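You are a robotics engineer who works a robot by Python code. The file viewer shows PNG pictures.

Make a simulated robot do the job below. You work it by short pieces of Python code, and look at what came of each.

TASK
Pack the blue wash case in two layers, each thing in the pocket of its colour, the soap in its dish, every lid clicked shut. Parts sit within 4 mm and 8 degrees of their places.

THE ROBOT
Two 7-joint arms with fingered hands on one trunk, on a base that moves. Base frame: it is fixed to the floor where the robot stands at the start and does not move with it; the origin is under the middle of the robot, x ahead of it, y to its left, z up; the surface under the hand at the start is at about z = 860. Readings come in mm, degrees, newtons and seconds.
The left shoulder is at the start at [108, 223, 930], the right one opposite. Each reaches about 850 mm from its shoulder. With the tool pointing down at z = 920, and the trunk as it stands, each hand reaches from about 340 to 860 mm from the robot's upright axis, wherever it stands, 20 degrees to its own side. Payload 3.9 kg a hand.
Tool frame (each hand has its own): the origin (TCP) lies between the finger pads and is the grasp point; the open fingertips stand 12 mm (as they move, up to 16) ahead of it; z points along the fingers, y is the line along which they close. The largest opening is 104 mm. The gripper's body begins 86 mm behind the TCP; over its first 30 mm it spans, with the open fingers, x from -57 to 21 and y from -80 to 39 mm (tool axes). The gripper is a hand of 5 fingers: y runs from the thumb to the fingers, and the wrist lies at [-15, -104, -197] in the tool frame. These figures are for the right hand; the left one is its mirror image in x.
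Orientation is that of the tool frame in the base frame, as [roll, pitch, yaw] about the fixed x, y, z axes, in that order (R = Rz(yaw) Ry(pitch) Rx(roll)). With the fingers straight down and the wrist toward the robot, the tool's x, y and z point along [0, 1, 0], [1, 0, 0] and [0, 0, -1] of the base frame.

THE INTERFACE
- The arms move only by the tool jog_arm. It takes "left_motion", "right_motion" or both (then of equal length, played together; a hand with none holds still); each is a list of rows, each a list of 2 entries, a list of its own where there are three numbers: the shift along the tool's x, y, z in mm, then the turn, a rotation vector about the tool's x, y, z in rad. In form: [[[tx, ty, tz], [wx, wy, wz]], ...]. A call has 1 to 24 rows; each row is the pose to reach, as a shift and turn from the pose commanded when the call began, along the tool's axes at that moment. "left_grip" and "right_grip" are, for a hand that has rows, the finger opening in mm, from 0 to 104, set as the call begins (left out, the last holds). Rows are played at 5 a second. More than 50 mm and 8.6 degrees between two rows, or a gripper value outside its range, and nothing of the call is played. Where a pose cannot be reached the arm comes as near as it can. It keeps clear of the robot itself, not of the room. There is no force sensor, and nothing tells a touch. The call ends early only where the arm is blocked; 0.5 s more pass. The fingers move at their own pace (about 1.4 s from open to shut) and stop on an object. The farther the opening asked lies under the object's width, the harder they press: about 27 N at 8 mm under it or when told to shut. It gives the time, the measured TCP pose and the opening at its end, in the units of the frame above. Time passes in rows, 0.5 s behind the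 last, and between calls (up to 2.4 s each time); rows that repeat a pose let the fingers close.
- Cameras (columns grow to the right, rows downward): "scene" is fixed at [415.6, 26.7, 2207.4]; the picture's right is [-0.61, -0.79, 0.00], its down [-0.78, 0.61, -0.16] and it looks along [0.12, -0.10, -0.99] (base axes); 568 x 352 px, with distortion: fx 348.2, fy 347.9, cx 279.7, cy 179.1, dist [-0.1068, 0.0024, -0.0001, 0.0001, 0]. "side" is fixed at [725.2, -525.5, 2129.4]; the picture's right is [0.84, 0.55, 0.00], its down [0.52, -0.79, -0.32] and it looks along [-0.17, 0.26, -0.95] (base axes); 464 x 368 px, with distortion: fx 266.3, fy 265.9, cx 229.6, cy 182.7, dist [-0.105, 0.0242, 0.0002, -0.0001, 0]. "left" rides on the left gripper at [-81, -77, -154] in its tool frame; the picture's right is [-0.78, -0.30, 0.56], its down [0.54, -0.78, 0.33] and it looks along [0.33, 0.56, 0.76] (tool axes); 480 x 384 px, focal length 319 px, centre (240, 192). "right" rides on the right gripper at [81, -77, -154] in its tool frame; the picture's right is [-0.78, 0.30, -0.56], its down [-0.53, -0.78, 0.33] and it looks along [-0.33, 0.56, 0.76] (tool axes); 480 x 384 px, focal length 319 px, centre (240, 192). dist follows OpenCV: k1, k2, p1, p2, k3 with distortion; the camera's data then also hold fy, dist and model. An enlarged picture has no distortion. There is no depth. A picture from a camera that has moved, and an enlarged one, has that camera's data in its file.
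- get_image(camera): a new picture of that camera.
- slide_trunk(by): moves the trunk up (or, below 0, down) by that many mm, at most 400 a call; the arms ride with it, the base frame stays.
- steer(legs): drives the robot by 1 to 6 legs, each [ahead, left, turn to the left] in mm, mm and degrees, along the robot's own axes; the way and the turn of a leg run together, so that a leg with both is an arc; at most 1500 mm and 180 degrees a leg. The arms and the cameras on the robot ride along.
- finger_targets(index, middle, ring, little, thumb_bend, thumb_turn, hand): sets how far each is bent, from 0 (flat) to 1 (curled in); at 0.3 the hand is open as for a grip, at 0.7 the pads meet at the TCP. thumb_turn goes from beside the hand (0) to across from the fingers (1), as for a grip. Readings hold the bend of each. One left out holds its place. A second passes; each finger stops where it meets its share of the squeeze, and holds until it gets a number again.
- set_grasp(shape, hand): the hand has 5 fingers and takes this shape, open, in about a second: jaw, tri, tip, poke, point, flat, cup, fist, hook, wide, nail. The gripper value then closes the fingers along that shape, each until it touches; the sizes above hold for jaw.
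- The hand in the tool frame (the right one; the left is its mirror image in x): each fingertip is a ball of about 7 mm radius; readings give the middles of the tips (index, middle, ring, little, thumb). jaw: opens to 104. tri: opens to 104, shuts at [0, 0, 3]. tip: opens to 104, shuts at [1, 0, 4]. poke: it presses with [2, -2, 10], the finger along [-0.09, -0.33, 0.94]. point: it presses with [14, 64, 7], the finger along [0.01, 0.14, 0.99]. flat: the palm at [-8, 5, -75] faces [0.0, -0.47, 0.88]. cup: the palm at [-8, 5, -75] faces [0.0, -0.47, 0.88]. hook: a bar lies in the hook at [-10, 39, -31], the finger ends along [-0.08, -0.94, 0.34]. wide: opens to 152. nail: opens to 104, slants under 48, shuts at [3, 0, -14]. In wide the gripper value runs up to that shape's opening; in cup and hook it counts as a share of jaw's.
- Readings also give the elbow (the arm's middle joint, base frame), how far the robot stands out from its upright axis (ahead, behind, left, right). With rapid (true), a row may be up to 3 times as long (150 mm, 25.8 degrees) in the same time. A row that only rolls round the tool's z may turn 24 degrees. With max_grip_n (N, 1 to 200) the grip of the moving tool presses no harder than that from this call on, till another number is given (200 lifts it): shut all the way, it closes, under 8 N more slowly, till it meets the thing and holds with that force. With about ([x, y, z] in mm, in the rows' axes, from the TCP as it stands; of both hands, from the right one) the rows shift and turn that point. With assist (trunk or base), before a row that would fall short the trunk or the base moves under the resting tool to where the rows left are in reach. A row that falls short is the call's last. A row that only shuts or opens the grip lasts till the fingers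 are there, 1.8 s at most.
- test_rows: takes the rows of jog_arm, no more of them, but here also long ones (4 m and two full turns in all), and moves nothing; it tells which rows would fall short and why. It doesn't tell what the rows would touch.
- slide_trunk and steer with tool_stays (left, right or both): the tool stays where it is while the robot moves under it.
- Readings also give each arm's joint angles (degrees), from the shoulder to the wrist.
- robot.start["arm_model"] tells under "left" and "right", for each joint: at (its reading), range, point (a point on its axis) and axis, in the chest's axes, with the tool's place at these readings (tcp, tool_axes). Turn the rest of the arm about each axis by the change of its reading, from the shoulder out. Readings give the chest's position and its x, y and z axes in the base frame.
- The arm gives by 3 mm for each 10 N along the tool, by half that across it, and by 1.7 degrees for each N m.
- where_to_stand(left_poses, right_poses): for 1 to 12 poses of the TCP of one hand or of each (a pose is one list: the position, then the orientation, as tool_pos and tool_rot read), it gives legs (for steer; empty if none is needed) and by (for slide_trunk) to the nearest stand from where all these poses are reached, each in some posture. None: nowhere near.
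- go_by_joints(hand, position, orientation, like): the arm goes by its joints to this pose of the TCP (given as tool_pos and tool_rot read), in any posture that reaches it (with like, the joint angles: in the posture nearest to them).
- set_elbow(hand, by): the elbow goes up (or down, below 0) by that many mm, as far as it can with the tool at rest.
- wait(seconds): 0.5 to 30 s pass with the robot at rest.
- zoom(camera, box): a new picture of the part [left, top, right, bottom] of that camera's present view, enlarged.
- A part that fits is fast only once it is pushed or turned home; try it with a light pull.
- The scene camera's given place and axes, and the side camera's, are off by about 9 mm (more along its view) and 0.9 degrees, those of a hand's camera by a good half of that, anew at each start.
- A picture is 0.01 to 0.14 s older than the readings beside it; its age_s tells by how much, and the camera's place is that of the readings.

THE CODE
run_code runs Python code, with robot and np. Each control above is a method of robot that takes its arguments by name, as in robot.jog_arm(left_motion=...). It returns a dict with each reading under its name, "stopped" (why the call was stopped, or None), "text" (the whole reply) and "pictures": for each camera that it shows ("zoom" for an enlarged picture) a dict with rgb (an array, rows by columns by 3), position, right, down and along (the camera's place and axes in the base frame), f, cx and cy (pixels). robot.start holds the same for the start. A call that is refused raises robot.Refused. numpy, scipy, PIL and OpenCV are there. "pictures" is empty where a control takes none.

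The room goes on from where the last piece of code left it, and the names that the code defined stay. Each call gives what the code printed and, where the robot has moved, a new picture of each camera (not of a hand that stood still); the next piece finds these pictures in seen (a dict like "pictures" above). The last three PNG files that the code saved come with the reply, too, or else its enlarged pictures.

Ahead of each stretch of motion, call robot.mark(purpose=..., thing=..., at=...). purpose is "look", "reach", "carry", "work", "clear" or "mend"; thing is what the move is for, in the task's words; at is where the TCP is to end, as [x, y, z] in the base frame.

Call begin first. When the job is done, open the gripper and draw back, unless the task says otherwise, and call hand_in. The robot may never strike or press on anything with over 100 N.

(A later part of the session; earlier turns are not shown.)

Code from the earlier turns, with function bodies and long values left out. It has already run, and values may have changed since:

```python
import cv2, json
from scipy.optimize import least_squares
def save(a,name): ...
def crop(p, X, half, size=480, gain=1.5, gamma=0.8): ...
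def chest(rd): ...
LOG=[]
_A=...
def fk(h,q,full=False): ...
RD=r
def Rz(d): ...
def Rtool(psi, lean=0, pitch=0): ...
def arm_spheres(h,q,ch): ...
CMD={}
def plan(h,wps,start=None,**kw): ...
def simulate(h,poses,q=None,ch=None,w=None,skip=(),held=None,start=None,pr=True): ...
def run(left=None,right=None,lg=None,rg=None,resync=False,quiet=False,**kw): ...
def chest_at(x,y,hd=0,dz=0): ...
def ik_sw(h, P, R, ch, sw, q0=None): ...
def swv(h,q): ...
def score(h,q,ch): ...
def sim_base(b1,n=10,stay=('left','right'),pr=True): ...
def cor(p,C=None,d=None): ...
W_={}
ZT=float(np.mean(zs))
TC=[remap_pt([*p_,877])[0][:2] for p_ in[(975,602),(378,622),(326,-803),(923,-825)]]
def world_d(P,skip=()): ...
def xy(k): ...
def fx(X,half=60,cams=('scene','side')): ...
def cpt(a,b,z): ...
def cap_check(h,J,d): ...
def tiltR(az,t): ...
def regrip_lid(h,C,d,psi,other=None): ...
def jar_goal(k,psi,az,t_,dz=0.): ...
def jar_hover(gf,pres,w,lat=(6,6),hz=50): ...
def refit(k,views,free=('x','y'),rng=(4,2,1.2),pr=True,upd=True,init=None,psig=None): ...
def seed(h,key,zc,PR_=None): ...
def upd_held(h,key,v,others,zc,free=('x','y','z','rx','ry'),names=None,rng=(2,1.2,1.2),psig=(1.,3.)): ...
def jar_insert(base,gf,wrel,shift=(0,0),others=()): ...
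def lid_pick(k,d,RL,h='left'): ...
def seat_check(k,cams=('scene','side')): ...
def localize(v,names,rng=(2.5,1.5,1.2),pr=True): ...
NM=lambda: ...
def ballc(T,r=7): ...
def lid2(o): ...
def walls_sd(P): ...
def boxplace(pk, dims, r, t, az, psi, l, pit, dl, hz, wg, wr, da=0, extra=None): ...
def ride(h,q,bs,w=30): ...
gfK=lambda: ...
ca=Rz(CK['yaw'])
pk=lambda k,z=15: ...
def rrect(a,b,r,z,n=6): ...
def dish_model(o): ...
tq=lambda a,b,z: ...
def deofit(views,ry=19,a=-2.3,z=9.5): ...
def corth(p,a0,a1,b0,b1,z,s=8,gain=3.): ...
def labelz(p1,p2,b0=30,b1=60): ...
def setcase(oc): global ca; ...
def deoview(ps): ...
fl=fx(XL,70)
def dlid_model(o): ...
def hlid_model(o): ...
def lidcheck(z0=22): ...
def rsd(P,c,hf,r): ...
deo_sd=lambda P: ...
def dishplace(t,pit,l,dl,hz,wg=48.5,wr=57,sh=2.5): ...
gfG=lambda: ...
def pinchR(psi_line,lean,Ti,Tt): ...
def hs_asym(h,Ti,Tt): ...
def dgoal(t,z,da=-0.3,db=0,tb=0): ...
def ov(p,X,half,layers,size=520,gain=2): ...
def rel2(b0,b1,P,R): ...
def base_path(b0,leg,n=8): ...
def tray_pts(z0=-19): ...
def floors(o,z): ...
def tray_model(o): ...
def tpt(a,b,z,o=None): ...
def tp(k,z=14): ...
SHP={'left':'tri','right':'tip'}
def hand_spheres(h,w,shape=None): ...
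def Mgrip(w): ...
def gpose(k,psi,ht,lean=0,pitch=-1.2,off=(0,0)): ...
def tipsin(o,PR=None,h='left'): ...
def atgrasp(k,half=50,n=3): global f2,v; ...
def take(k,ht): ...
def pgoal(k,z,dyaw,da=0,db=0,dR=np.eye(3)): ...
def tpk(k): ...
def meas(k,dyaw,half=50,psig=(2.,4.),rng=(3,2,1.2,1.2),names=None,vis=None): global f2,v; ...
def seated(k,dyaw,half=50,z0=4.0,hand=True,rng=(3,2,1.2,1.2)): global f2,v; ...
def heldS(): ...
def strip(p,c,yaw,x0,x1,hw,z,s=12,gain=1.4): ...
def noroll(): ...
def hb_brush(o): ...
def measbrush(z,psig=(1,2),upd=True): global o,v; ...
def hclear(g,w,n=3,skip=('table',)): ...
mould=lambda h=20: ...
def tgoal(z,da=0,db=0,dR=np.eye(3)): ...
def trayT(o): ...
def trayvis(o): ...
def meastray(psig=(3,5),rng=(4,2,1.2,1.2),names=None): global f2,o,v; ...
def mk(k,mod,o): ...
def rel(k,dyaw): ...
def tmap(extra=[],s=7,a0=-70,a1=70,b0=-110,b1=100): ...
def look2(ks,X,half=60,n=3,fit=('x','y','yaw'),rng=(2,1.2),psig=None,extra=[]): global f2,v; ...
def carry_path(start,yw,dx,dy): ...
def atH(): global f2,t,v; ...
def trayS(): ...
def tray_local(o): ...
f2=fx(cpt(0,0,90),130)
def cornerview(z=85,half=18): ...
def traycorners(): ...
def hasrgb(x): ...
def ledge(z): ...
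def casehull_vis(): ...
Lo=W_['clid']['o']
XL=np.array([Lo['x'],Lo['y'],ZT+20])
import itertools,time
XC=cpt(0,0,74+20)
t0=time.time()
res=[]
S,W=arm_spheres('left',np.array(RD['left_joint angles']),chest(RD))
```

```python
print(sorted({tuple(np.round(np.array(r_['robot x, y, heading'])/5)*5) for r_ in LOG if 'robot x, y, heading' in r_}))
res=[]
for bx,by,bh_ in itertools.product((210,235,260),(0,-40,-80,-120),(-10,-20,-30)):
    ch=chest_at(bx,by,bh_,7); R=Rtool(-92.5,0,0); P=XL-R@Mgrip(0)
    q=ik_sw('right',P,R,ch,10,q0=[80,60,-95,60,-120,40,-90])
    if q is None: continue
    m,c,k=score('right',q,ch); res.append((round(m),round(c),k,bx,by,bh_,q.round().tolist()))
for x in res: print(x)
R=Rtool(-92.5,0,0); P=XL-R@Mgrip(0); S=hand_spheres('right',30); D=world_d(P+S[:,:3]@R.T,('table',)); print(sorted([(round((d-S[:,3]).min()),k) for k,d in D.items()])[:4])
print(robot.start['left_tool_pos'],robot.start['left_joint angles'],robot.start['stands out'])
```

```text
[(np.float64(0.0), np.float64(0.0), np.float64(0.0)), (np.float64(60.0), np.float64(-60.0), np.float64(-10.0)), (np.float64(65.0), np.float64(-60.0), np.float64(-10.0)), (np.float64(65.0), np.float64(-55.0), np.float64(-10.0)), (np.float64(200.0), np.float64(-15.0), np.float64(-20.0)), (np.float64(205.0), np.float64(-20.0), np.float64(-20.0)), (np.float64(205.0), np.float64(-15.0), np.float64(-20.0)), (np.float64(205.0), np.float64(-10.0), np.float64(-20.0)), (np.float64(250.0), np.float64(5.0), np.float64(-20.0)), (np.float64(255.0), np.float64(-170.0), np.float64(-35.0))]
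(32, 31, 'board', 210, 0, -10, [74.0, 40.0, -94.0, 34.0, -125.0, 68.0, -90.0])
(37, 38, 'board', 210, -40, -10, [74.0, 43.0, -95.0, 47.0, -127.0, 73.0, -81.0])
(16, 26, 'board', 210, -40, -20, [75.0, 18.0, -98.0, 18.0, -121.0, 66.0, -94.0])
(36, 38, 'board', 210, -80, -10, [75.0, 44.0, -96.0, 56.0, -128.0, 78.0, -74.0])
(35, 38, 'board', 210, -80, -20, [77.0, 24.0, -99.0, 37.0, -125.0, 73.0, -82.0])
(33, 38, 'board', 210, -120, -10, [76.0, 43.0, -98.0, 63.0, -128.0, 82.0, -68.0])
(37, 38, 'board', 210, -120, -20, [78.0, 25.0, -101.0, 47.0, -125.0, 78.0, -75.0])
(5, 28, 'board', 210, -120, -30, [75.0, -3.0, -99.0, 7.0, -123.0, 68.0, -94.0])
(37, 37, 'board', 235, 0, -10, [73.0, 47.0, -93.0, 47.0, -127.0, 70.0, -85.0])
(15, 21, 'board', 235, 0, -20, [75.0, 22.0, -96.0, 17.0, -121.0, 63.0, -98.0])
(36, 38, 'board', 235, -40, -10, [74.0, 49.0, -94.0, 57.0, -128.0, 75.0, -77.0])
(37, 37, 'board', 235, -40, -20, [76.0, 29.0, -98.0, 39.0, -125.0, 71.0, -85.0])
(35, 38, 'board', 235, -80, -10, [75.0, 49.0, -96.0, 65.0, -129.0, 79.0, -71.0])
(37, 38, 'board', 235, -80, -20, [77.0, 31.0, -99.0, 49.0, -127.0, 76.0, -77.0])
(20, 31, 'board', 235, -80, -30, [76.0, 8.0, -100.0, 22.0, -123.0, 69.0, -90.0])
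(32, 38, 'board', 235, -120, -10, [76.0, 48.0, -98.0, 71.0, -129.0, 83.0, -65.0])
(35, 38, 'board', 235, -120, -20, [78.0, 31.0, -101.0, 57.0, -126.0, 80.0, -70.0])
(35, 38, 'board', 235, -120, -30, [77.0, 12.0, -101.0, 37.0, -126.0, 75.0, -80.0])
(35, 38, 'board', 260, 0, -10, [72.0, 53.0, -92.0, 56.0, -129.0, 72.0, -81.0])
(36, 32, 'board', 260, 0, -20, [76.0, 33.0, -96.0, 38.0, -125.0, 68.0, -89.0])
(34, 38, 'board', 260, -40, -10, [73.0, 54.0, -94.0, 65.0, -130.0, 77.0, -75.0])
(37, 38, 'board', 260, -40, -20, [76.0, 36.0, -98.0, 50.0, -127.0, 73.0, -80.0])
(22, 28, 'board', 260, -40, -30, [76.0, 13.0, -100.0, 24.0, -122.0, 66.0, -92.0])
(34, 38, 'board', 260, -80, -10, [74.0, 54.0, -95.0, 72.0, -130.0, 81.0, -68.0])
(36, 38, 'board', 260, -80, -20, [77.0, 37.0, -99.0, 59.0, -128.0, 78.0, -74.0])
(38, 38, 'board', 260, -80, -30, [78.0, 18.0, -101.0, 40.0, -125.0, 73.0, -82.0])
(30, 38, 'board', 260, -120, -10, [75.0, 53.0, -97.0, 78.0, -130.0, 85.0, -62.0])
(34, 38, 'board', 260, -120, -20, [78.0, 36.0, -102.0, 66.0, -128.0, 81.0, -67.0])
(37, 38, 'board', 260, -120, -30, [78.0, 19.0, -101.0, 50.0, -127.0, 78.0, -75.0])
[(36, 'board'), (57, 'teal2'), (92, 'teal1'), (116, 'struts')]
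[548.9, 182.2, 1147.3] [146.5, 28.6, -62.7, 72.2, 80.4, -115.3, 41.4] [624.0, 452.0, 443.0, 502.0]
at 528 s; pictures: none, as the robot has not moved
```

```python
B0=np.array(RD['robot x, y, heading']); dzc=RD['chest position'][2]-1240.6
def bpose(b,xb,yb,z,psib,lean=0,pitch=0): return (np.r_[(Rz(b[2])@[xb,yb,0])[:2]+b[:2],z],Rtool(psib+b[2],lean,pitch))
def leg_between(b0,b1):
    th=np.radians(b1[2]-b0[2]); V=np.eye(2) if abs(th)<1e-6 else np.array([[np.sin(th),-(1-np.cos(th))],[1-np.cos(th),np.sin(th)]])/th
    d=Rz(-b0[2])[:2,:2]@(np.array(b1[:2],float)-np.array(b0[:2],float)); return list(np.linalg.solve(V,d))+[b1[2]-b0[2]]
def ridemin(h,q,bs,w=30,held=None):
    best={}
    for b in bs:
        ch=chest_at(*b,dz=dzc); P,R=fk(h,q); P=ch[0]+ch[1]@(P+[4.,0,0]); R=ch[1]@R; S,_=arm_spheres(h,q,ch); HS=hand_spheres(h,w)
        if held is not None: HS=np.vstack([HS,held])
        for nm,SS in(('arm',S),('hand',np.c_[P+HS[:,:3]@R.T,HS[:,3]])):
            for k,d in world_d(SS[:,:3]).items():
                m=(d-SS[:,3]).min()
                if m<best.get((nm,k),(999,))[0]: best[nm,k]=(round(m),round(b[2]))
    return sorted([(v_[0],k[0]+'-'+k[1],v_[1]) for k,v_ in best.items()])[:3]
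PK=(215,-10,-3); 
P0,R0=CMD['left']
for FS in[(235,150,45),(220,180,45)]:
  bs=base_path(B0,leg_between(B0,PK),4)+base_path(PK,leg_between(PK,FS),12)
  for xb,yb,z,psib in[(300,180,1030,-20),(320,140,1030,-30),(280,200,1030,-10),(300,200,1000,10),(340,160,1030,-10),(350,120,1040,-40)]:
    gT=bpose(B0,xb,yb,z,psib); p=plan('left',[(P0+[0,0,65],R0,25),(np.r_[P0[:2]+[-150,-110],1030],R0,80),gT])
    s=simulate('left',p,w=29,pr=False,skip=('table',)); lo=sorted([(round(v_[0]),k) for k,v_ in s['best'].items() if v_[1]>3])[:2]
    print(FS,(xb,yb,z,psib),'err %.1f jm %d'%(s['err'],s['marg']),s['q'].round(),lo,ridemin('left',s['q'],bs))
```

```text
(235, 150, 45) (300, 180, 1030, -20) err 36.6 jm 0 [  23.   33.  -13.  143.   45. -112.   27.] [(15, ('arm', 'pin4')), (38, ('arm', 'pin3'))] [(-24, 'arm-pin4', -9), (38, 'arm-pin3', -20), (46, 'arm-mould', -3)]
(235, 150, 45) (320, 140, 1030, -30) err 14.7 jm 1 [ 49.  54. -49. 143.  54. -85.  44.] [(19, ('hand', 'board')), (75, ('hand', 'pin1'))] [(-34, 'arm-wallL', 41), (13, 'hand-board', -20), (69, 'hand-pin1', 6)]
(235, 150, 45) (280, 200, 1030, -10) err 62.2 jm 0 [  24.   36.  -13.  142.   45. -115.   35.] [(11, ('arm', 'pin4')), (35, ('arm', 'pin3'))] [(-12, 'arm-pin4', -9), (35, 'arm-pin3', -20), (39, 'arm-wallL', 41)]
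(235, 150, 45) (300, 200, 1000, 10) err 44.3 jm 0 [  32.   43.  -38.  143.   30. -115.   66.] [(22, ('arm', 'pin4')), (36, ('arm', 'pin3'))] [(10, 'arm-wallL', 41), (26, 'arm-pin4', -9), (37, 'hand-pin1', -3)]
(235, 150, 45) (340, 160, 1030, -10) err 8.4 jm 0 [ 69.  58. -72. 144.  48. -88.  72.] [(36, ('hand', 'board')), (81, ('hand', 'pin1'))] [(-54, 'arm-wallL', 41), (33, 'hand-board', -20), (71, 'hand-wallL', 45)]
(235, 150, 45) (350, 120, 1040, -40) err 0.1 jm 4 [ 90.  59. -92. 137.  63. -61.  46.] [(-12, ('hand', 'board')), (72, ('hand', 'struts'))] [(-61, 'arm-wallL', 41), (-12, 'hand-board', -20), (72, 'hand-struts', -20)]
(220, 180, 45) (300, 180, 1030, -20) err 36.6 jm 0 [  23.   33.  -13.  143.   45. -112.   27.] [(15, ('arm', 'pin4')), (38, ('arm', 'pin3'))] [(-24, 'arm-pin4', -9), (21, 'arm-wallL', 45), (33, 'hand-wallL', 45)]
(220, 180, 45) (320, 140, 1030, -30) err 14.7 jm 1 [ 49.  54. -49. 143.  54. -85.  44.] [(19, ('hand', 'board')), (75, ('hand', 'pin1'))] [(-62, 'arm-wallL', 41), (13, 'hand-board', -20), (65, 'hand-wallL', 45)]
(220, 180, 45) (280, 200, 1030, -10) err 62.2 jm 0 [  24.   36.  -13.  142.   45. -115.   35.] [(11, ('arm', 'pin4')), (35, ('arm', 'pin3'))] [(-12, 'arm-pin4', -9), (10, 'arm-wallL', 45), (14, 'hand-wallL', 45)]
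(220, 180, 45) (300, 200, 1000, 10) err 44.3 jm 0 [  32.   43.  -38.  143.   30. -115.   66.] [(22, ('arm', 'pin4')), (36, ('arm', 'pin3'))] [(-19, 'arm-wallL', 45), (25, 'hand-wallL', 45), (26, 'arm-pin4', -9)]
(220, 180, 45) (340, 160, 1030, -10) err 8.4 jm 0 [ 69.  58. -72. 144.  48. -88.  72.] [(36, ('hand', 'board')), (81, ('hand', 'pin1'))] [(-82, 'arm-wallL', 45), (33, 'hand-board', -20), (41, 'hand-wallL', 45)]
(220, 180, 45) (350, 120, 1040, -40) err 0.1 jm 4 [ 90.  59. -92. 137.  63. -61.  46.] [(-12, ('hand', 'board')), (72, ('hand', 'struts'))] [(-89, 'arm-wallL', 45), (-12, 'hand-board', -20), (67, 'hand-wallL', 45)]
at 528 s; pictures: none, as the robot has not moved
```

```python
res=[]
for bx,by,bh_ in itertools.product((230,250),(60,90,120,150),(40,45,50,55,60)):
    ch=chest_at(bx,by,bh_,dzc); R=Rtool(-3.8,0,0); P=XC-R@Mgrip(0)
    q=ik_sw('right',P,R,ch,10,q0=[80,40,-95,70,-100,40,0])
    if q is None: continue
    m,c,k=score('right',q,ch)
    if q[3]>35: print((bx,by,bh_),round(m),round(c),k,q.round().tolist())
chB=chest(RD)
for FS in[(240,120,50)]:
  bs=base_path(B0,leg_between(B0,PK),4)+base_path(PK,leg_between(PK,FS),12); res=[]
  for xb,yb,z,psib,sw in itertools.product((330,370,410),(140,180,220),(1040,1160),(-10,16),(0,25,50)):
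    gT=bpose(B0,xb,yb,z,psib); q=ik_sw('left',*gT,chB,sw,q0=[85,65,-95,120,55,-70,60])
    if q is None: continue
    m=score('left',q,chB)[0]; rm=ridemin('left',q,bs); res.append((min(rm[0][0],m*5),round(m),rm[:2],(xb,yb,z,psib,sw),q.round().tolist()))
  res.sort(key=lambda x:-x[0])
  for x in res[:14]: print(x[1:])
  print('--'); 
  for x in [x for x in res if x[3][4]==0][:5]: print(x[1:])
```

```text
(230, 60, 60) 35 99 board [84.0, 23.0, -100.0, 37.0, -121.0, 74.0, -92.0]
(230, 90, 55) 39 105 board [85.0, 21.0, -101.0, 41.0, -122.0, 74.0, -92.0]
(230, 90, 60) 39 105 board [85.0, 31.0, -101.0, 51.0, -123.0, 76.0, -87.0]
(230, 120, 50) 41 112 board [85.0, 19.0, -101.0, 43.0, -122.0, 73.0, -92.0]
(230, 120, 55) 39 111 board [85.0, 29.0, -101.0, 53.0, -123.0, 76.0, -88.0]
(230, 120, 60) 37 115 board [86.0, 38.0, -101.0, 61.0, -124.0, 78.0, -84.0]
(230, 150, 45) 39 119 wallL [85.0, 16.0, -101.0, 45.0, -122.0, 73.0, -93.0]
(230, 150, 50) 40 119 board [86.0, 26.0, -101.0, 55.0, -124.0, 75.0, -88.0]
(230, 150, 55) 38 119 wallL [86.0, 35.0, -101.0, 63.0, -125.0, 77.0, -84.0]
(230, 150, 60) 36 119 wallL [86.0, 44.0, -102.0, 70.0, -125.0, 79.0, -81.0]
(250, 60, 60) 39 93 board [85.0, 25.0, -101.0, 44.0, -122.0, 76.0, -88.0]
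(250, 90, 50) 33 99 board [84.0, 12.0, -101.0, 35.0, -121.0, 73.0, -93.0]
(250, 90, 55) 39 98 board [85.0, 22.0, -101.0, 47.0, -122.0, 76.0, -88.0]
(250, 90, 60) 36 100 board [86.0, 32.0, -101.0, 56.0, -123.0, 79.0, -83.0]
(250, 120, 45) 33 106 board [85.0, 10.0, -101.0, 38.0, -121.0, 73.0, -93.0]
(250, 120, 50) 39 104 board [85.0, 20.0, -101.0, 50.0, -123.0, 76.0, -88.0]
(250, 120, 55) 37 107 board [86.0, 29.0, -101.0, 58.0, -124.0, 78.0, -84.0]
(250, 120, 60) 35 110 board [86.0, 38.0, -102.0, 66.0, -125.0, 80.0, -80.0]
(250, 150, 40) 31 115 board [85.0, 8.0, -102.0, 41.0, -122.0, 72.0, -94.0]
(250, 150, 45) 40 112 board [86.0, 18.0, -102.0, 52.0, -123.0, 75.0, -88.0]
(250, 150, 50) 37 114 board [86.0, 27.0, -102.0, 60.0, -124.0, 78.0, -84.0]
(250, 150, 55) 36 118 board [86.0, 36.0, -102.0, 68.0, -125.0, 79.0, -81.0]
(250, 150, 60) 34 119 wallL [87.0, 44.0, -102.0, 74.0, -126.0, 81.0, -78.0]
(11, [(37, 'hand-board', -20), (95, 'hand-wallL', 50)], (370, 140, 1160, 16, 50), [155.0, 27.0, -136.0, 133.0, 91.0, -60.0, 107.0])
(8, [(34, 'arm-wallL', 31), (46, 'hand-wallL', 50)], (370, 220, 1160, 16, 25), [150.0, 52.0, -131.0, 136.0, 83.0, -74.0, 94.0])
(10, [(34, 'hand-board', -20), (64, 'hand-wallL', 50)], (410, 140, 1160, 16, 50), [152.0, 26.0, -137.0, 125.0, 91.0, -58.0, 102.0])
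(9, [(31, 'arm-wallL', 31), (61, 'hand-board', -20)], (370, 180, 1160, -10, 25), [149.0, 53.0, -132.0, 135.0, 85.0, -59.0, 70.0])
(15, [(30, 'arm-wallL', 36), (30, 'hand-wallL', 50)], (410, 180, 1160, -10, 25), [145.0, 50.0, -132.0, 127.0, 85.0, -56.0, 66.0])
(10, [(29, 'arm-wallL', 36), (30, 'hand-board', -20)], (370, 140, 1160, -10, 25), [141.0, 47.0, -121.0, 134.0, 83.0, -63.0, 77.0])
(9, [(28, 'arm-wallL', 36), (69, 'hand-board', -20)], (370, 180, 1160, 16, 25), [140.0, 47.0, -119.0, 135.0, 83.0, -79.0, 100.0])
(11, [(27, 'arm-wallL', 45), (37, 'hand-board', -20)], (370, 140, 1160, 16, 25), [133.0, 40.0, -111.0, 133.0, 83.0, -84.0, 106.0])
(17, [(25, 'arm-wallL', 40), (42, 'hand-board', -20)], (410, 140, 1160, -10, 25), [138.0, 45.0, -122.0, 127.0, 83.0, -61.0, 72.0])
(17, [(25, 'arm-wallL', 40), (39, 'hand-wallL', 50)], (410, 180, 1160, 16, 25), [137.0, 45.0, -120.0, 127.0, 81.0, -77.0, 95.0])
(19, [(24, 'arm-wallL', 45), (34, 'hand-board', -20)], (410, 140, 1160, 16, 25), [131.0, 38.0, -113.0, 125.0, 81.0, -81.0, 100.0])
(5, [(28, 'arm-wallL', 40), (50, 'hand-board', -20)], (330, 140, 1160, 16, 25), [134.0, 41.0, -107.0, 139.0, 86.0, -87.0, 111.0])
(5, [(50, 'hand-board', -20), (114, 'arm-wallL', 40)], (330, 140, 1160, 16, 50), [158.0, 29.0, -132.0, 139.0, 93.0, -63.0, 111.0])
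(16, [(15, 'hand-wallL', 50), (29, 'arm-wallL', 36)], (410, 220, 1160, 16, 25), [144.0, 50.0, -130.0, 128.0, 81.0, -72.0, 90.0])
--
(2, [(-4, 'arm-wallL', 26), (68, 'hand-wallL', 50)], (330, 220, 1160, -10, 0), [129.0, 72.0, -103.0, 142.0, 84.0, -77.0, 62.0])
(9, [(-8, 'arm-wallL', 31), (36, 'hand-wallL', 50)], (370, 220, 1160, -10, 0), [120.0, 69.0, -97.0, 135.0, 81.0, -77.0, 58.0])
(2, [(-12, 'arm-wallL', 31), (72, 'hand-board', -20)], (330, 180, 1160, -10, 0), [115.0, 63.0, -88.0, 142.0, 81.0, -83.0, 71.0])
(17, [(-12, 'arm-wallL', 31), (5, 'hand-wallL', 50)], (410, 220, 1160, -10, 0), [115.0, 65.0, -95.0, 127.0, 79.0, -75.0, 55.0])
(1, [(-13, 'arm-wallL', 31), (78, 'hand-wallL', 50)], (330, 220, 1160, 16, 0), [114.0, 62.0, -86.0, 143.0, 80.0, -100.0, 94.0])
at 528 s; pictures: none, as the robot has not moved
```

```python
PK=(215,-25,-4); MID=(218,-5,36); FS=(232,90,58)
bs=base_path(B0,leg_between(B0,PK),4)+base_path(PK,leg_between(PK,MID),9)+base_path(MID,leg_between(MID,FS),7); res=[]
for xb,yb,z,psib in itertools.product((360,390,420),(170,200,230),(1040,1100,1160),(-10,16)):
    gT=bpose(B0,xb,yb,z,psib); p=plan('left',[(P0+[0,0,65],R0,25),(np.r_[P0[:2]+[-130,-130],max(1030,z-40)],R0,80),gT])
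    s=simulate('left',p,w=29,pr=False,skip=('table',)); rm=ridemin('left',s['q'],bs)
    if s['err']<1: res.append((min(rm[0][0],s['marg']*6),round(s['marg']),rm,(xb,yb,z,psib),s['q'].round().tolist(),round(swv('left',s['q']))))
res.sort(key=lambda x:-x[0])
for x in res[:12]: print(x[1:])
X=[250,-20,900]; ff=fx(X,330); save(np.hstack([ov(p_,X,330,[],800,2.2) for p_ in ff]),'h.png')
```

```text
(11, [(55, 'arm-wallL', 51), (69, 'hand-wallL', 58), (88, 'hand-board', -20)], (390, 200, 1160, 16), [104.0, 54.0, -81.0, 132.0, 72.0, -101.0, 89.0], -3)
(11, [(54, 'hand-board', -20), (59, 'arm-wallL', 26), (73, 'hand-wallL', 58)], (390, 170, 1160, -10), [104.0, 57.0, -81.0, 131.0, 76.0, -85.0, 65.0], -4)
(11, [(54, 'hand-wallL', 58), (55, 'arm-wallL', 21), (115, 'hand-board', -20)], (390, 230, 1160, 16), [103.0, 60.0, -80.0, 132.0, 72.0, -99.0, 84.0], -4)
(12, [(53, 'arm-wallL', 21), (58, 'hand-wallL', 58), (79, 'hand-board', -20)], (390, 200, 1160, -10), [103.0, 63.0, -80.0, 131.0, 77.0, -83.0, 59.0], -5)
(9, [(50, 'arm-wallL', 21), (58, 'hand-wallL', 58), (74, 'hand-board', -20)], (390, 200, 1100, -10), [97.0, 65.0, -86.0, 135.0, 67.0, -77.0, 63.0], -2)
(10, [(49, 'arm-wallL', 58), (62, 'hand-board', -20), (84, 'hand-wallL', 58)], (390, 170, 1160, 16), [104.0, 48.0, -81.0, 131.0, 72.0, -103.0, 94.0], -1)
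(8, [(49, 'arm-wallL', 21), (58, 'hand-wallL', 58), (65, 'hand-board', -20)], (390, 200, 1040, -10), [91.0, 65.0, -93.0, 135.0, 55.0, -71.0, 67.0], 1)
(8, [(52, 'arm-wallL', 21), (54, 'hand-wallL', 58), (107, 'hand-board', -20)], (390, 230, 1100, 16), [97.0, 62.0, -86.0, 135.0, 62.0, -94.0, 87.0], -2)
(13, [(47, 'hand-wallL', 58), (55, 'arm-wallL', 51), (57, 'hand-board', -20)], (420, 170, 1100, -10), [97.0, 57.0, -87.0, 128.0, 65.0, -77.0, 65.0], -1)
(16, [(47, 'hand-wallL', 58), (56, 'arm-wallL', 51), (66, 'hand-board', -20)], (420, 170, 1160, -10), [103.0, 55.0, -82.0, 125.0, 74.0, -83.0, 61.0], -4)
(14, [(47, 'arm-wallL', 58), (57, 'hand-board', -20), (58, 'hand-wallL', 58)], (420, 170, 1160, 16), [103.0, 47.0, -82.0, 125.0, 70.0, -101.0, 90.0], -1)
(8, [(47, 'arm-wallL', 16), (69, 'hand-wallL', 58), (107, 'hand-board', -20)], (360, 230, 1160, -10), [104.0, 72.0, -79.0, 136.0, 80.0, -83.0, 56.0], -8)
at 528 s; pictures: h.png
```

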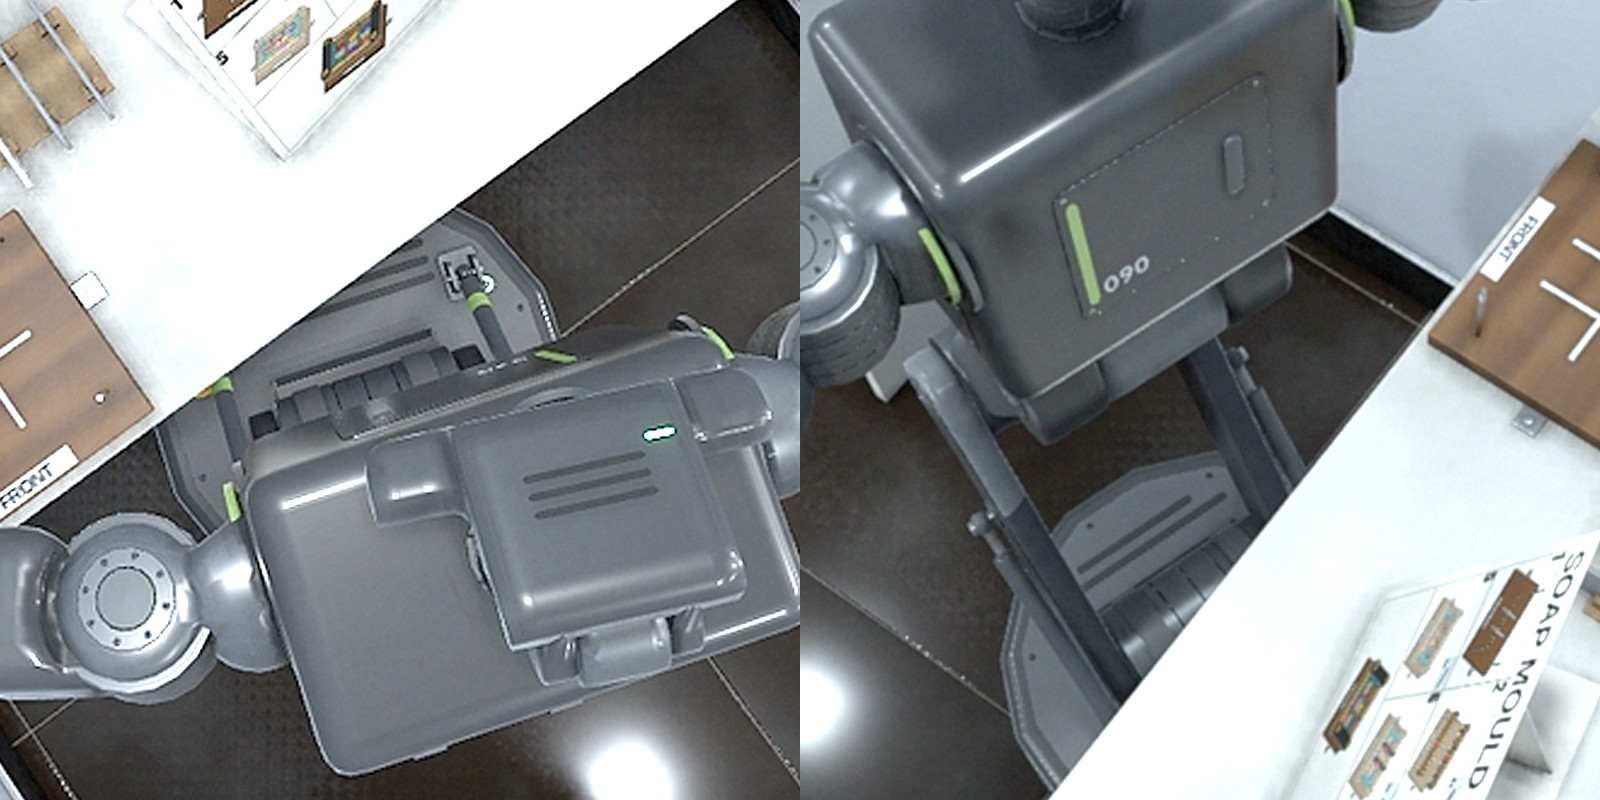

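```python
qc_=crop(cor(ff[1]),X,330,800,2.2)
def rayof(q,u,v_): 
    d=np.array(q['along'])+np.array(q['right'])*(u-q['cx'])/q['f']+np.array(q['down'])*(v_-q['cy'])/q['f']; return np.array(q['position'],float),d/np.linalg.norm(d)
def tobody(P): return np.r_[(Rz(-B0[2])@np.r_[P[:2]-B0[:2],0])[:2],P[2]]
def frombody(Q,b=B0): return np.r_[(Rz(b[2])@np.r_[Q[:2],0])[:2]+b[:2],Q[2]]
def sym(pr,pl):
    def f(x):
        e=[]
        for s_,p_ in((-1,pr),(1,pl)):
            C,d=rayof(qc_,p_[0]-800,p_[1]); Q=frombody(np.array([x[0],s_*x[1],x[2]]))-C; e+=list(Q-d*(Q@d))
        return e
    s=least_squares(f,[0,150,800]); return s.x.round(0),np.round(np.linalg.norm(s.fun),1)
print('strut top',sym((978,521),(1240,355))); print('waist',sym((1040,440),(1290,288))); print('chest bottom',sym((1015,398),(1335,205)))
for nm,px in dict(knee=(922,372),kneeb=(908,368),link=(1040,560),link2=(1130,700),up=(960,350),edge=(1020,500)).items():
    C,d=rayof(qc_,px[0]-800,px[1]); Cb=tobody(C); db=Rz(-B0[2])@d
    print(nm,[ (Cb+db*((yy-Cb[1])/db[1])).round(0).tolist() for yy in(-150,-175)])
```

```text
strut top (array([-168.,  168.,  518.]), np.float64(2.6))
waist (array([ 11., 122., 923.]), np.float64(4.3))
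chest bottom (array([  53.,  139., 1071.]), np.float64(4.5))
knee [[-187.0, -150.0, 785.0], [-44.0, -175.0, 1015.0]]
kneeb [[-248.0, -150.0, 708.0], [-94.0, -175.0, 950.0]]
link [[-47.0, -150.0, 618.0], [73.0, -175.0, 876.0]]
link2 [[82.0, -150.0, 495.0], [180.0, -175.0, 773.0]]
up [[-6.0, -150.0, 1073.0], [107.0, -175.0, 1254.0]]
edge [[-21.0, -150.0, 797.0], [95.0, -175.0, 1025.0]]
at 528 s; pictures: none, as the robot has not moved
```

```python
dW=(TC[1]-TC[0]); dW/=np.linalg.norm(dW)
wl=[('loop',np.array([np.r_[TC[1]+dW*s_,z] for s_,z in[(0,0),(700,0),(700,80),(0,80)]]))]
X=[50,620,40]; ff2=fx(X,450)
save(np.hstack([ov(p_,X,450,[(wl,(255,0,0))],700,1.6) for p_ in ff2]),'h.png')
# right arm: turn with the tool staying, then pick
PK=(213,-25,-4); MID=(213,0,36); FS=(222,100,57)
out,chP=sim_base(PK,stay=('right',)); qR,stR=out['right']
RL=Rtool(-92.5,0,-1.2); gL=(np.array([Lo['x'],Lo['y'],ZT+10.2+10.0])-RL@Mgrip(0),RL)
p1=plan('right',[(gL[0]+[-10,-8,60],RL,35),gL],v0=10,v1=5)
s1=simulate('right',p1,q=qR,ch=chP,w=32,skip=('table',))
HL=((np.array([Lo['x'],Lo['y'],ZT])-gL[0])@RL,RL.T@Rz(Lo['yaw']))
def lidS(H):
    V=np.array([[a,b,z] for a in np.linspace(-111,111,9) for b in np.linspace(-71,71,7) for z in(0,10)]); return np.c_[H[0]+V@H[1].T,np.zeros(len(V))]
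for xb,yb,z,psib in[(420,-330,1200,-75),(400,-380,1200,-85),(430,-300,1200,-62),(450,-280,1210,-62)]:
    gC=bpose(np.array(PK,float),xb,yb,z,psib)
    p2=plan('right',[(gL[0]+[0,-3,70],RL,40),(np.r_[gL[0][:2]+[-60,20],z],RL,90),gC],start=gL,v0=5,v1=8,acc=8,vmax=40)
    s2=simulate('right',p2,q=s1['q'],ch=chP,w=12,held=lidS(HL),start=gL,skip=('table',))
    bs=base_path(PK,leg_between(PK,MID),12)+base_path(MID,leg_between(MID,FS),7)
    print('   ride',ridemin('right',s2['q'],bs,12,lidS(HL)))
    st=rel2(PK,FS,*gC); chF=chest_at(*FS,dz=dzc); Rf=(ca@Rz(90))@HL[1].T; gF=(cpt(0,0,74)-Rf@HL[0],Rf)
    p3=plan('right',[(gF[0]+[-10,-5,60],Rf,40),gF],start=st,v0=8,v1=5,acc=8,vmax=40)
    print('   start',st[0].round()); s3=simulate('right',p3,q=s2['q'],ch=chF,w=12,held=lidS(HL),start=st,skip=('table','caseF','caseN','caseL','caseR'))
```

```text
left q [ 72.  74. -96.  40. 132. -36. -38.] err 0.0 jm 32 (np.float64(-102.96329242789423), 'hand-wallL') [717. 669. 932.]
right q [  79.  100.  -91.  114. -132.   76.  -90.] err 0.0 jm 30 (np.float64(97.36684119828514), 'hand-teal1') [ 498. -636.  999.]
right rows 9 ikerr 0.1 jm 31 q [  72.   55.  -92.   55. -129.   74.  -78.] elb [ 388. -518. 1183.] | hand-board 32@8, arm-board 34@8, hand-teal2 57@8, hand-teal1 82@3, hand-struts 111@8
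right rows 19 ikerr 0.2 jm 0 q [ 127.   52. -109.  110.  -96.  115.  -58.] elb [ 370. -507. 1375.] | hand-teal1 22@0, hand-teal2 32@2, hand-board 32@0, arm-board 34@0, hand-bar2 82@1
   ride [(47, 'hand-board', -4), (94, 'hand-wallB', 32), (130, 'arm-board', 54)]
   start [ 728.  273. 1200.]
right rows 14 ikerr 0.1 jm 1 q [  90.   26. -116.   48. -112.   70.  -86.] elb [ 687.  175. 1242.] | hand-wallB 27@13, hand-wallL 47@13, arm-wallL 119@13, arm-board 121@13, hand-bar1 122@13
right rows 18 ikerr 0.1 jm 0 q [ 136.   56. -120.  110.  -94.  115.  -55.] elb [ 336. -522. 1382.] | hand-teal1 22@0, hand-teal2 32@2, hand-board 32@0, arm-board 34@0, hand-bar2 82@2
   ride [(47, 'hand-board', 21), (71, 'hand-wallB', 43), (133, 'arm-board', 57)]
   start [ 759.  229. 1200.]
right rows 15 ikerr 0.2 jm 1 q [  93.   24. -122.   48. -107.   67.  -85.] elb [ 684.  180. 1252.] | hand-wallB 27@14, hand-wallL 47@14, arm-wallL 119@14, hand-bar1 122@14, arm-board 127@14
right rows 20 ikerr 0.2 jm 0 q [ 119.   51.  -98.  112. -101.  115.  -67.] elb [ 386. -506. 1353.] | hand-teal1 22@0, hand-teal2 32@2, hand-board 32@0, arm-board 34@0, hand-bar2 82@2
   ride [(47, 'hand-board', -4), (110, 'hand-wallB', 25), (117, 'arm-board', 54)]
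   start [ 708.  297. 1200.]
right rows 14 ikerr 0.1 jm 1 q [  87.   27. -107.   48. -119.   72.  -88.] elb [ 690.  171. 1229.] | hand-wallB 27@13, hand-wallL 47@13, arm-board 113@6, arm-wallL 119@13, hand-bar1 122@13
right rows 21 ikerr 0.2 jm 0 q [ 119.   46.  -98.  107. -101.  115.  -67.] elb [ 407. -486. 1363.] | hand-teal1 22@0, hand-teal2 32@2, hand-board 32@0, arm-board 34@0, hand-bar2 82@2
   ride [(57, 'hand-board', -4), (102, 'hand-wallB', 25), (124, 'arm-board', 54)]
   start [ 702.  325. 1210.]
right rows 14 ikerr 0.1 jm 1 q [  87.   27. -108.   48. -119.   72.  -88.] elb [ 690.  171. 1229.] | hand-wallB 27@13, hand-wallL 47@13, arm-board 115@13, arm-wallL 119@13, hand-bar1 122@13
at 528 s; pictures: h.png
```

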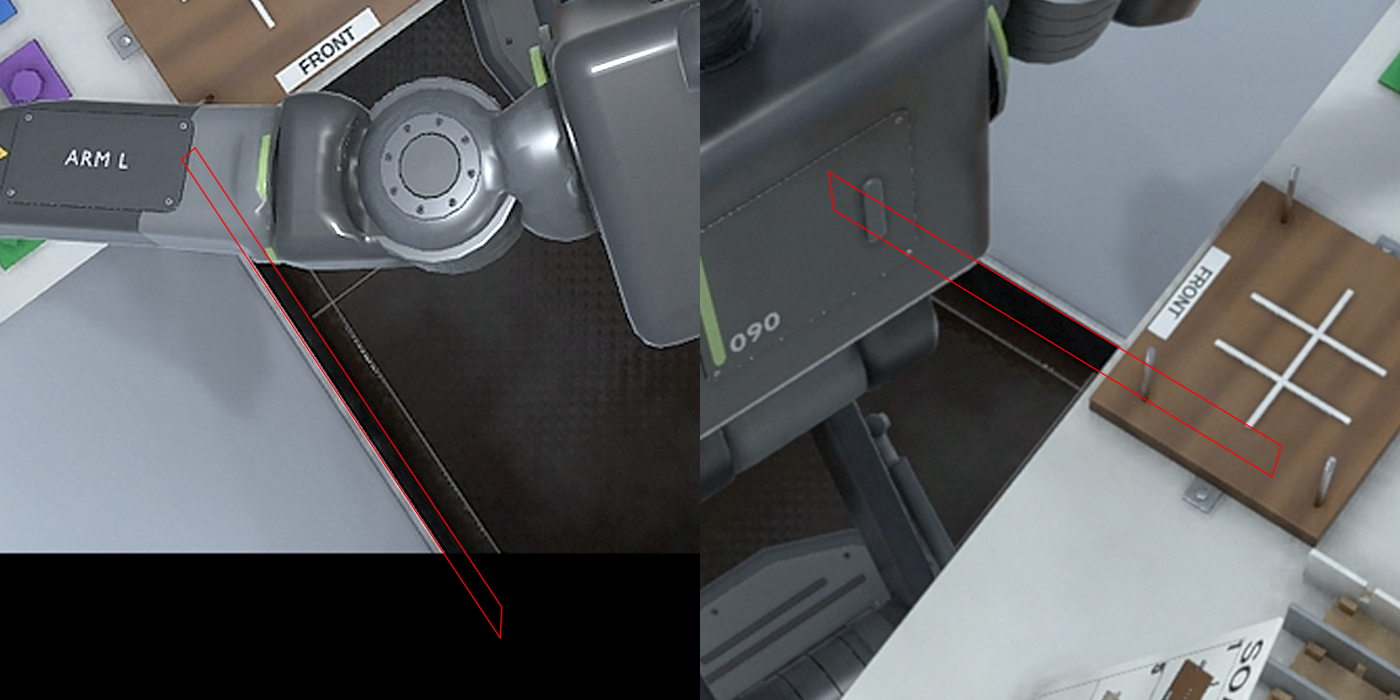

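```python
res=[]
bs=base_path(PK,leg_between(PK,MID),12)+base_path(MID,leg_between(MID,FS),7)
for (xb,yb),z,psib,ln in itertools.product([(480,-300),(500,-260),(460,-350),(520,-220)],(1185,),(-62,-45,-30),(0,-6)):
    gC=bpose(np.array(PK,float),xb,yb,z,psib,ln)
    p2=plan('right',[(gL[0]+[0,-3,70],RL,40),(np.r_[gL[0][:2]+[0,20],z-10],Rtool(-92.5+(psib-4+92.5)*.55,ln,-1.2),70),gC],start=gL,v0=5,v1=8,acc=8,vmax=40)
    s2=simulate('right',p2,q=s1['q'],ch=chP,w=12,held=lidS(HL),start=gL,skip=('table',),pr=False)
    lo=sorted([(round(v_[0]),k[0]+'-'+k[1],v_[1]) for k,v_ in s2['best'].items() if v_[1]>2])[:2]
    print((xb,yb,z,psib,ln),'jm %d'%s2['marg'],s2['q'].round(),lo,ridemin('right',s2['q'],bs,12,lidS(HL))[:2])
```

```text
(480, -300, 1185, -62, 0) jm 0 [ 109.   47.  -91.  102. -110.  115.  -73.] [(29, 'hand-board', 11), (82, 'hand-bar2', 3)] [(32, 'hand-board', -4), (66, 'hand-wallB', 25)]
(480, -300, 1185, -62, -6) jm 0 [ 103.   50.  -83.  107. -115.  115.  -71.] [(28, 'hand-board', 16), (82, 'hand-bar2', 3)] [(22, 'hand-board', 7), (65, 'hand-wallB', 25)]
(480, -300, 1185, -45, 0) jm 5 [ 102.   52.  -81.  107. -115.  110.  -90.] [(28, 'hand-board', 12), (82, 'hand-bar2', 3)] [(32, 'hand-board', -4), (85, 'hand-wallB', 21)]
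(480, -300, 1185, -45, -6) jm 9 [ 102.   56.  -80.  111. -115.  105.  -86.] [(25, 'hand-board', 16), (82, 'hand-bar2', 3)] [(22, 'hand-board', 7), (84, 'arm-board', 54)]
(480, -300, 1185, -30, 0) jm 14 [ 102.   57.  -81.  110. -114.  100. -103.] [(27, 'hand-board', 11), (82, 'hand-bar2', 3)] [(32, 'hand-board', -4), (84, 'arm-board', 54)]
(480, -300, 1185, -30, -6) jm 19 [ 101.   61.  -79.  112. -113.   95. -101.] [(24, 'hand-board', 18), (81, 'hand-bar2', 3)] [(21, 'hand-board', 0), (81, 'arm-board', 54)]
(500, -260, 1185, -62, 0) jm 0 [ 108.   40.  -91.   97. -110.  115.  -70.] [(28, 'hand-board', 12), (82, 'hand-bar2', 3)] [(32, 'hand-board', -4), (64, 'hand-wallB', 21)]
(500, -260, 1185, -62, -6) jm 0 [ 103.   43.  -84.  102. -114.  115.  -68.] [(25, 'hand-board', 16), (82, 'hand-bar2', 3)] [(21, 'hand-board', 3), (63, 'hand-wallB', 21)]
(500, -260, 1185, -45, 0) jm 4 [ 102.   45.  -81.  103. -116.  111.  -87.] [(27, 'hand-board', 11), (82, 'hand-bar2', 3)] [(32, 'hand-board', -4), (81, 'hand-wallB', 18)]
(500, -260, 1185, -45, -6) jm 8 [ 101.   48.  -80.  106. -116.  106.  -83.] [(22, 'hand-board', 16), (82, 'hand-bar2', 3)] [(21, 'hand-board', 0), (80, 'hand-wallB', 18)]
(500, -260, 1185, -30, 0) jm 13 [ 102.   49.  -81.  106. -115.  101. -100.] [(27, 'hand-board', 12), (82, 'hand-bar2', 3)] [(32, 'hand-board', -4), (89, 'arm-board', 54)]
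(500, -260, 1185, -30, -6) jm 18 [ 101.   53.  -80.  108. -114.   97.  -97.] [(21, 'hand-board', 18), (81, 'hand-bar2', 3)] [(21, 'hand-board', -4), (85, 'arm-board', 54)]
(460, -350, 1185, -62, 0) jm 0 [ 107.   56.  -88.  107. -113.  115.  -78.] [(28, 'hand-board', 11), (82, 'hand-bar2', 3)] [(32, 'hand-board', -4), (60, 'hand-wallB', 29)]
(460, -350, 1185, -62, -6) jm 1 [ 102.   59.  -80.  110. -116.  114.  -76.] [(31, 'hand-board', 11), (82, 'hand-bar2', 3)] [(21, 'hand-board', 7), (59, 'hand-wallB', 29)]
(460, -350, 1185, -45, 0) jm 7 [ 103.   61.  -81.  111. -115.  107.  -95.] [(28, 'hand-board', 11), (82, 'hand-bar2', 3)] [(32, 'hand-board', 0), (81, 'hand-wallB', 25)]
(460, -350, 1185, -45, -6) jm 12 [ 102.   65.  -80.  113. -115.  103.  -92.] [(31, 'hand-board', 17), (82, 'hand-bar2', 3)] [(21, 'hand-board', 3), (79, 'arm-board', 57)]
(460, -350, 1185, -30, 0) jm 17 [ 103.   66.  -80.  113. -113.   98. -109.] [(28, 'hand-board', 11), (82, 'hand-bar2', 3)] [(32, 'hand-board', -4), (77, 'hand-wallB', 46)]
(460, -350, 1185, -30, -6) jm 22 [ 102.   69.  -79.  114. -111.   93. -108.] [(29, 'hand-board', 16), (81, 'hand-bar2', 3)] [(22, 'hand-board', 7), (76, 'arm-board', 57)]
(520, -220, 1185, -62, 0) jm 0 [ 107.   32.  -91.   90. -110.  115.  -69.] [(27, 'hand-board', 11), (82, 'hand-bar2', 3)] [(32, 'hand-board', -4), (60, 'hand-wallB', 18)]
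(520, -220, 1185, -62, -6) jm 0 [ 103.   35.  -85.   96. -114.  115.  -66.] [(22, 'hand-board', 17), (82, 'hand-bar2', 3)] [(21, 'hand-board', 0), (59, 'hand-wallB', 18)]
(520, -220, 1185, -45, 0) jm 3 [ 102.   37.  -82.   97. -117.  111.  -85.] [(28, 'hand-board', 12), (82, 'hand-bar2', 3)] [(32, 'hand-board', -4), (75, 'hand-wallB', 14)]
(520, -220, 1185, -45, -6) jm 7 [ 101.   40.  -81.  101. -117.  107.  -81.] [(19, 'hand-board', 17), (82, 'hand-bar2', 3)] [(21, 'hand-board', -4), (74, 'hand-wallB', 14)]
(520, -220, 1185, -30, 0) jm 12 [ 102.   42.  -82.  101. -116.  102.  -98.] [(27, 'hand-board', 11), (82, 'hand-bar2', 3)] [(34, 'hand-board', 0), (83, 'hand-wallL', 57)]
(520, -220, 1185, -30, -6) jm 17 [ 101.   45.  -81.  104. -115.   97.  -95.] [(19, 'hand-board', 16), (81, 'hand-bar2', 3)] [(22, 'hand-board', 0), (81, 'hand-wallL', 57)]
at 528 s; pictures: none, as the robot has not moved
```

```python
P0,R0=CMD['left']
bs=base_path(B0,leg_between(B0,PK),4)+base_path(PK,leg_between(PK,MID),9)+base_path(MID,leg_between(MID,FS),7)
gT=bpose(B0,388,192,1140,3)
p=[(P0+[0,0,0.3],R0),(P0+[0,0,1.5],R0)]+plan('left',[(P0+[0,0,62],R0,22),(np.r_[P0[:2]+[-130,-140],1090],R0,90),gT],start=(P0+[0,0,1.5],R0),v0=5,v1=8,acc=10,vmax=46)
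s=simulate('left',p,w=30,skip=('table',)); print(ridemin('left',s['q'],bs))
assert min(v_[0] for v_ in s['best'].values())>10 and s['err']<2
robot.mark(purpose='clear',thing='toothpaste',at=gT[0].round(1).tolist())
r=run(left=p,lg=29.5)
print(ridemin('left',np.array(RD['left_joint angles']),bs))
seated('paste',90,half=55,z0=3.0,hand=False)
fT2=fx(cpt(0,0,55),125)
save(np.hstack([ov(p_,cpt(0,0,55),125,[],850,1.9) for p_ in fT2]),'h2.png')
```

```text
left rows 21 ikerr 0.2 jm 9 q [102.  58. -82. 134.  70. -91.  77.] elb [ 562.  378. 1288.] | hand-caseN 16@0, hand-wallL 23@0, arm-wallL 25@3, hand-caseL 26@0, hand-caseF 33@0
[(48, 'arm-wallL', 50), (59, 'hand-wallL', 57), (71, 'hand-board', -20)]
t 533.3 left [638.1, 35.5, 1139.4] err [ 1.5  0.4 -0.6] [0.  0.1 0.2] w 29.6 q [104.  58. -84. 133.  71. -90.  77.] elb [ 559.  378. 1293.] chest z 1243.6
[(50, 'arm-wallL', 50), (56, 'hand-wallL', 57), (75, 'hand-board', -20)]
hb {'x': 878.5, 'y': 516.4, 'z': 907.5, 'rx': 2.3, 'ry': 1.7, 'yaw': 85.4} moved [0.8, 0.3, -0.9, 2.3, 1.7, -0.3] n [58, 52] med 0.10 inl 0.98
SEAT paste [0.3 0.8 2.1] rot [ 2.1  1.9 -0.3]
at 533 s; pictures: scene, left, side, h.png, h2.png
```

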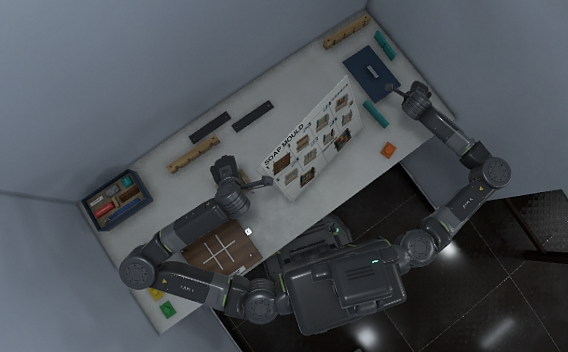

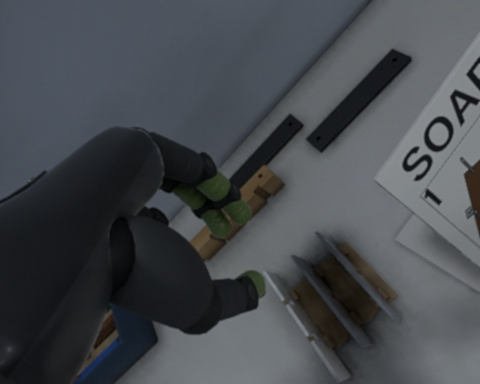

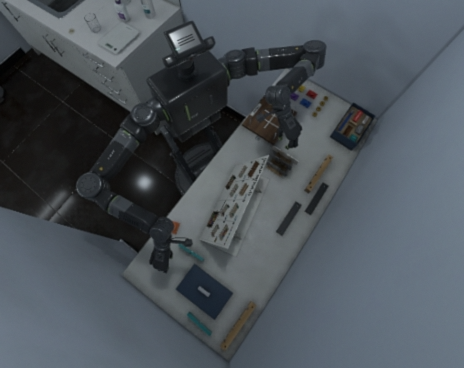

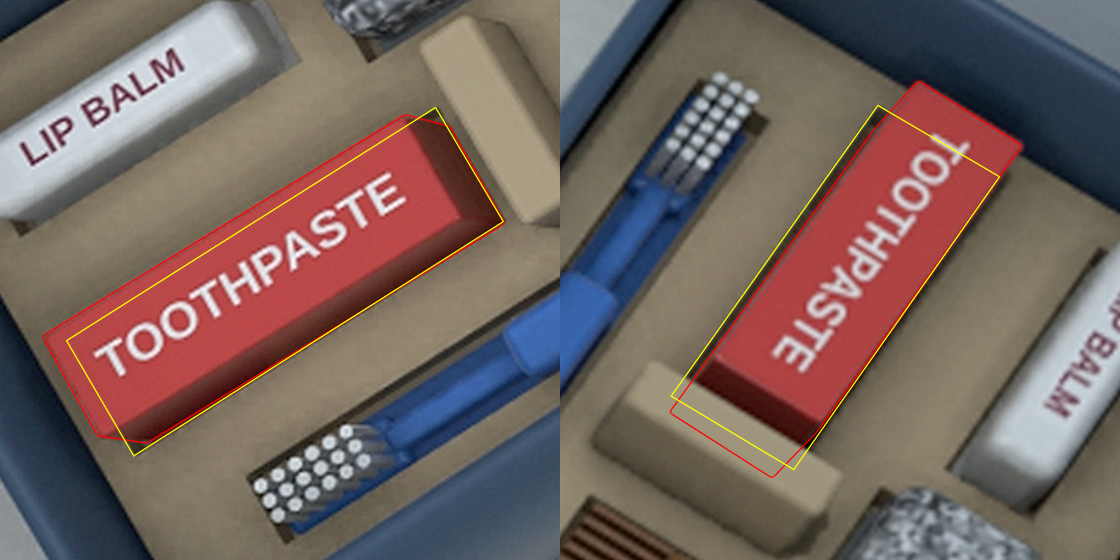

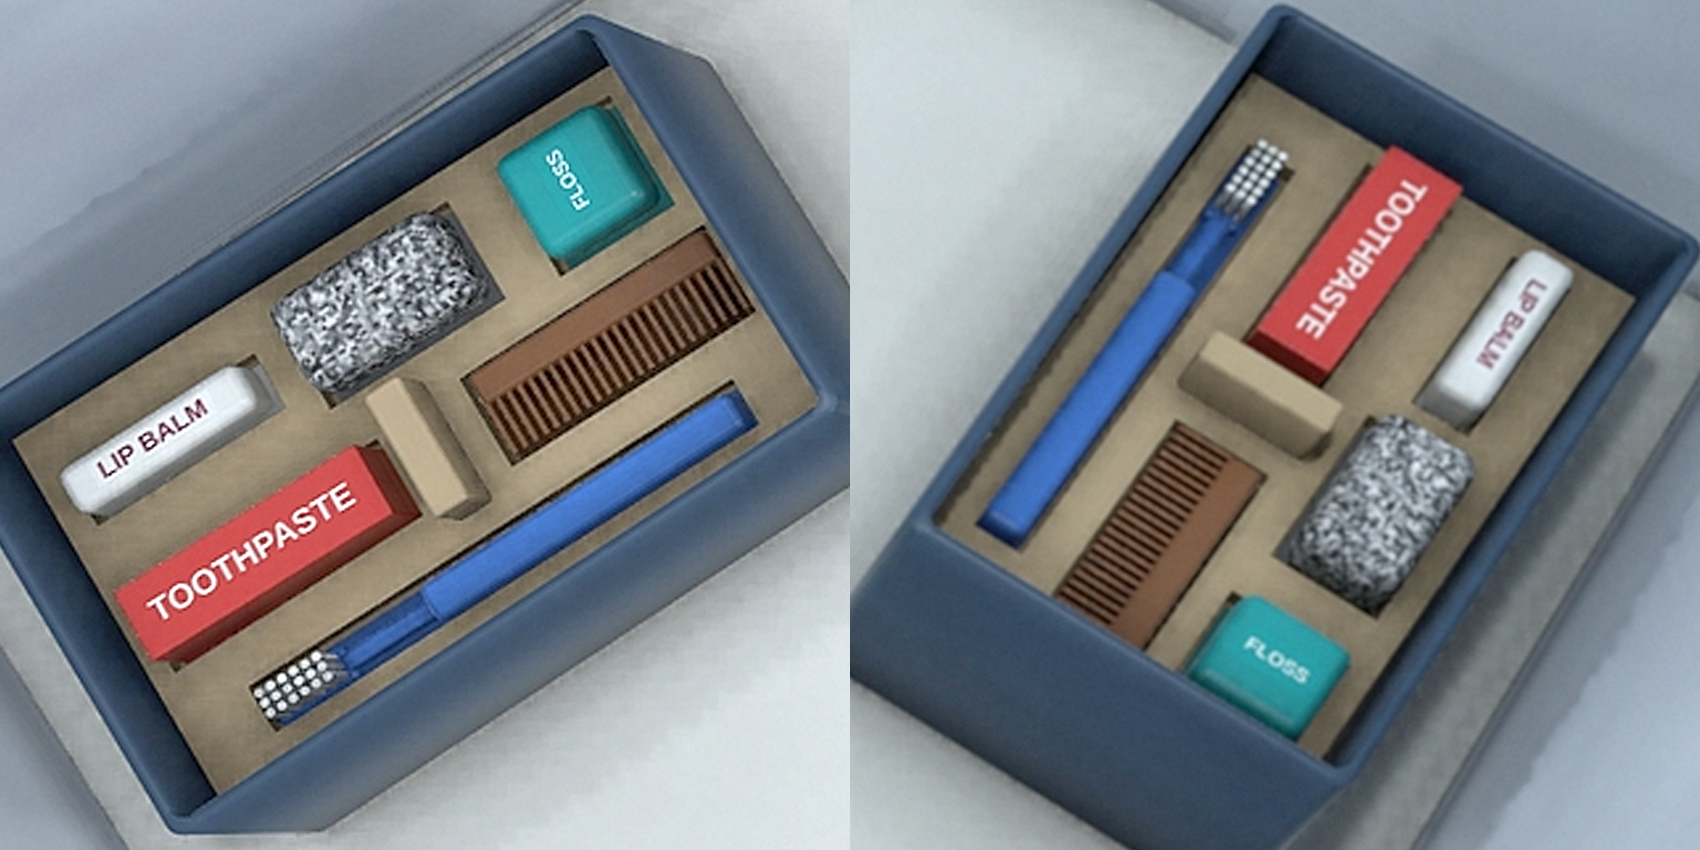

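```python
tt=W_['tray']['o']; c0_=tpt(tt['pastea'],tt['pasteb'],3)+[0,0,8]
qa,qb=[crop(cor(p_),c0_,55,560,1.6) for p_ in f2]
def tri2(pa_,pb_,qa=qa,qb=qb):
    A_=np.zeros((3,3)); b_=np.zeros(3)
    for q,p_ in((qa,pa_),(qb,pb_)):
        C,d=rayof(q,*p_); M=np.eye(3)-np.outer(d,d); A_+=M; b_+=M@C
    Xx=np.linalg.solve(A_,b_); return ((Xx-tpt(0,0,0))@Rz(tt['yaw'])).round(1)
for pa_,pb_ in[((408,117),(820,414)),((460,217),(715,352)),((101,435),(918,83)),((46,335),(1021,145))]: print(tri2(pa_,(pb_[0]-560,pb_[1])))
# orthographic overlay of both views at the expected top heights
def orth(p,z,res=0.3):
    q=cor(p); aa,bb=np.meshgrid(np.arange(-70,70,res),np.arange(-110,110,res),indexing='ij'); Xw=np.array([tpt(0,0,z)])+np.c_[aa.ravel(),bb.ravel(),0*aa.ravel()]@Rz(tt['yaw']).T
    qq=crop(q,tpt(0,0,z),135,1100,1.9); D=Xw-qq['position']; zz=D@qq['along']; u=(D@qq['right'])/zz*qq['f']+qq['cx']; v_=(D@qq['down'])/zz*qq['f']+qq['cy']
    return cv2.remap(qq['rgb'],u.reshape(aa.shape).astype('f4'),v_.reshape(aa.shape).astype('f4'),cv2.INTER_LINEAR)[::-1,::-1]
ims=[]
for z in(12,14,18,21):
    A_,B_2=[cv2.cvtColor(orth(p_,z),cv2.COLOR_RGB2GRAY) for p_ in fT2]; im=np.dstack([A_,B_2,B_2]).copy(); cv2.putText(im,str(z),(5,25),0,0.9,(255,255,0),2); ims.append(im)
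save(np.vstack([np.hstack(ims[:2]),np.hstack(ims[2:])]),'h.png')
fl=fx([Lo['x'],Lo['y'],ZT+10],140); o_=refit('clid',fl,free=('x','y','yaw'),rng=(2,1.2))
fcs=fx(cpt(0,0,50),140); o_=refit('case',fcs,free=('x','y','yaw'),rng=(2,1.2),upd=False)
```

```text
[ 1.9 14.8 25.3]
[-20.5  16.4  23.5]
[-18.4  95.9  21.7]
[ 4.4 95.3 22.1]
Traceback (most recent call last):
  File "code332", line 18, in <module>
    fl=fx([Lo['x'],Lo['y'],ZT+10],140); o_=refit('clid',fl,free=('x','y','yaw'),rng=(2,1.2))
  File "code46", line 13, in fx
    def fx(X,half=60,cams=('scene','side')): return [prep(look(c,X,half),RD) for c in cams]
                                                     ~~~~^^^^^^^^^^^^^^^^^^^
  File "code32", line 52, in prep
    v['right'],v['down'],v['along']=orth(camR(v)); lab(v); return v
                                    ~~~~^^^^^^^^^
TypeError: orth() missing 1 required positional argument: 'z'
at 533 s; pictures: h.png
```

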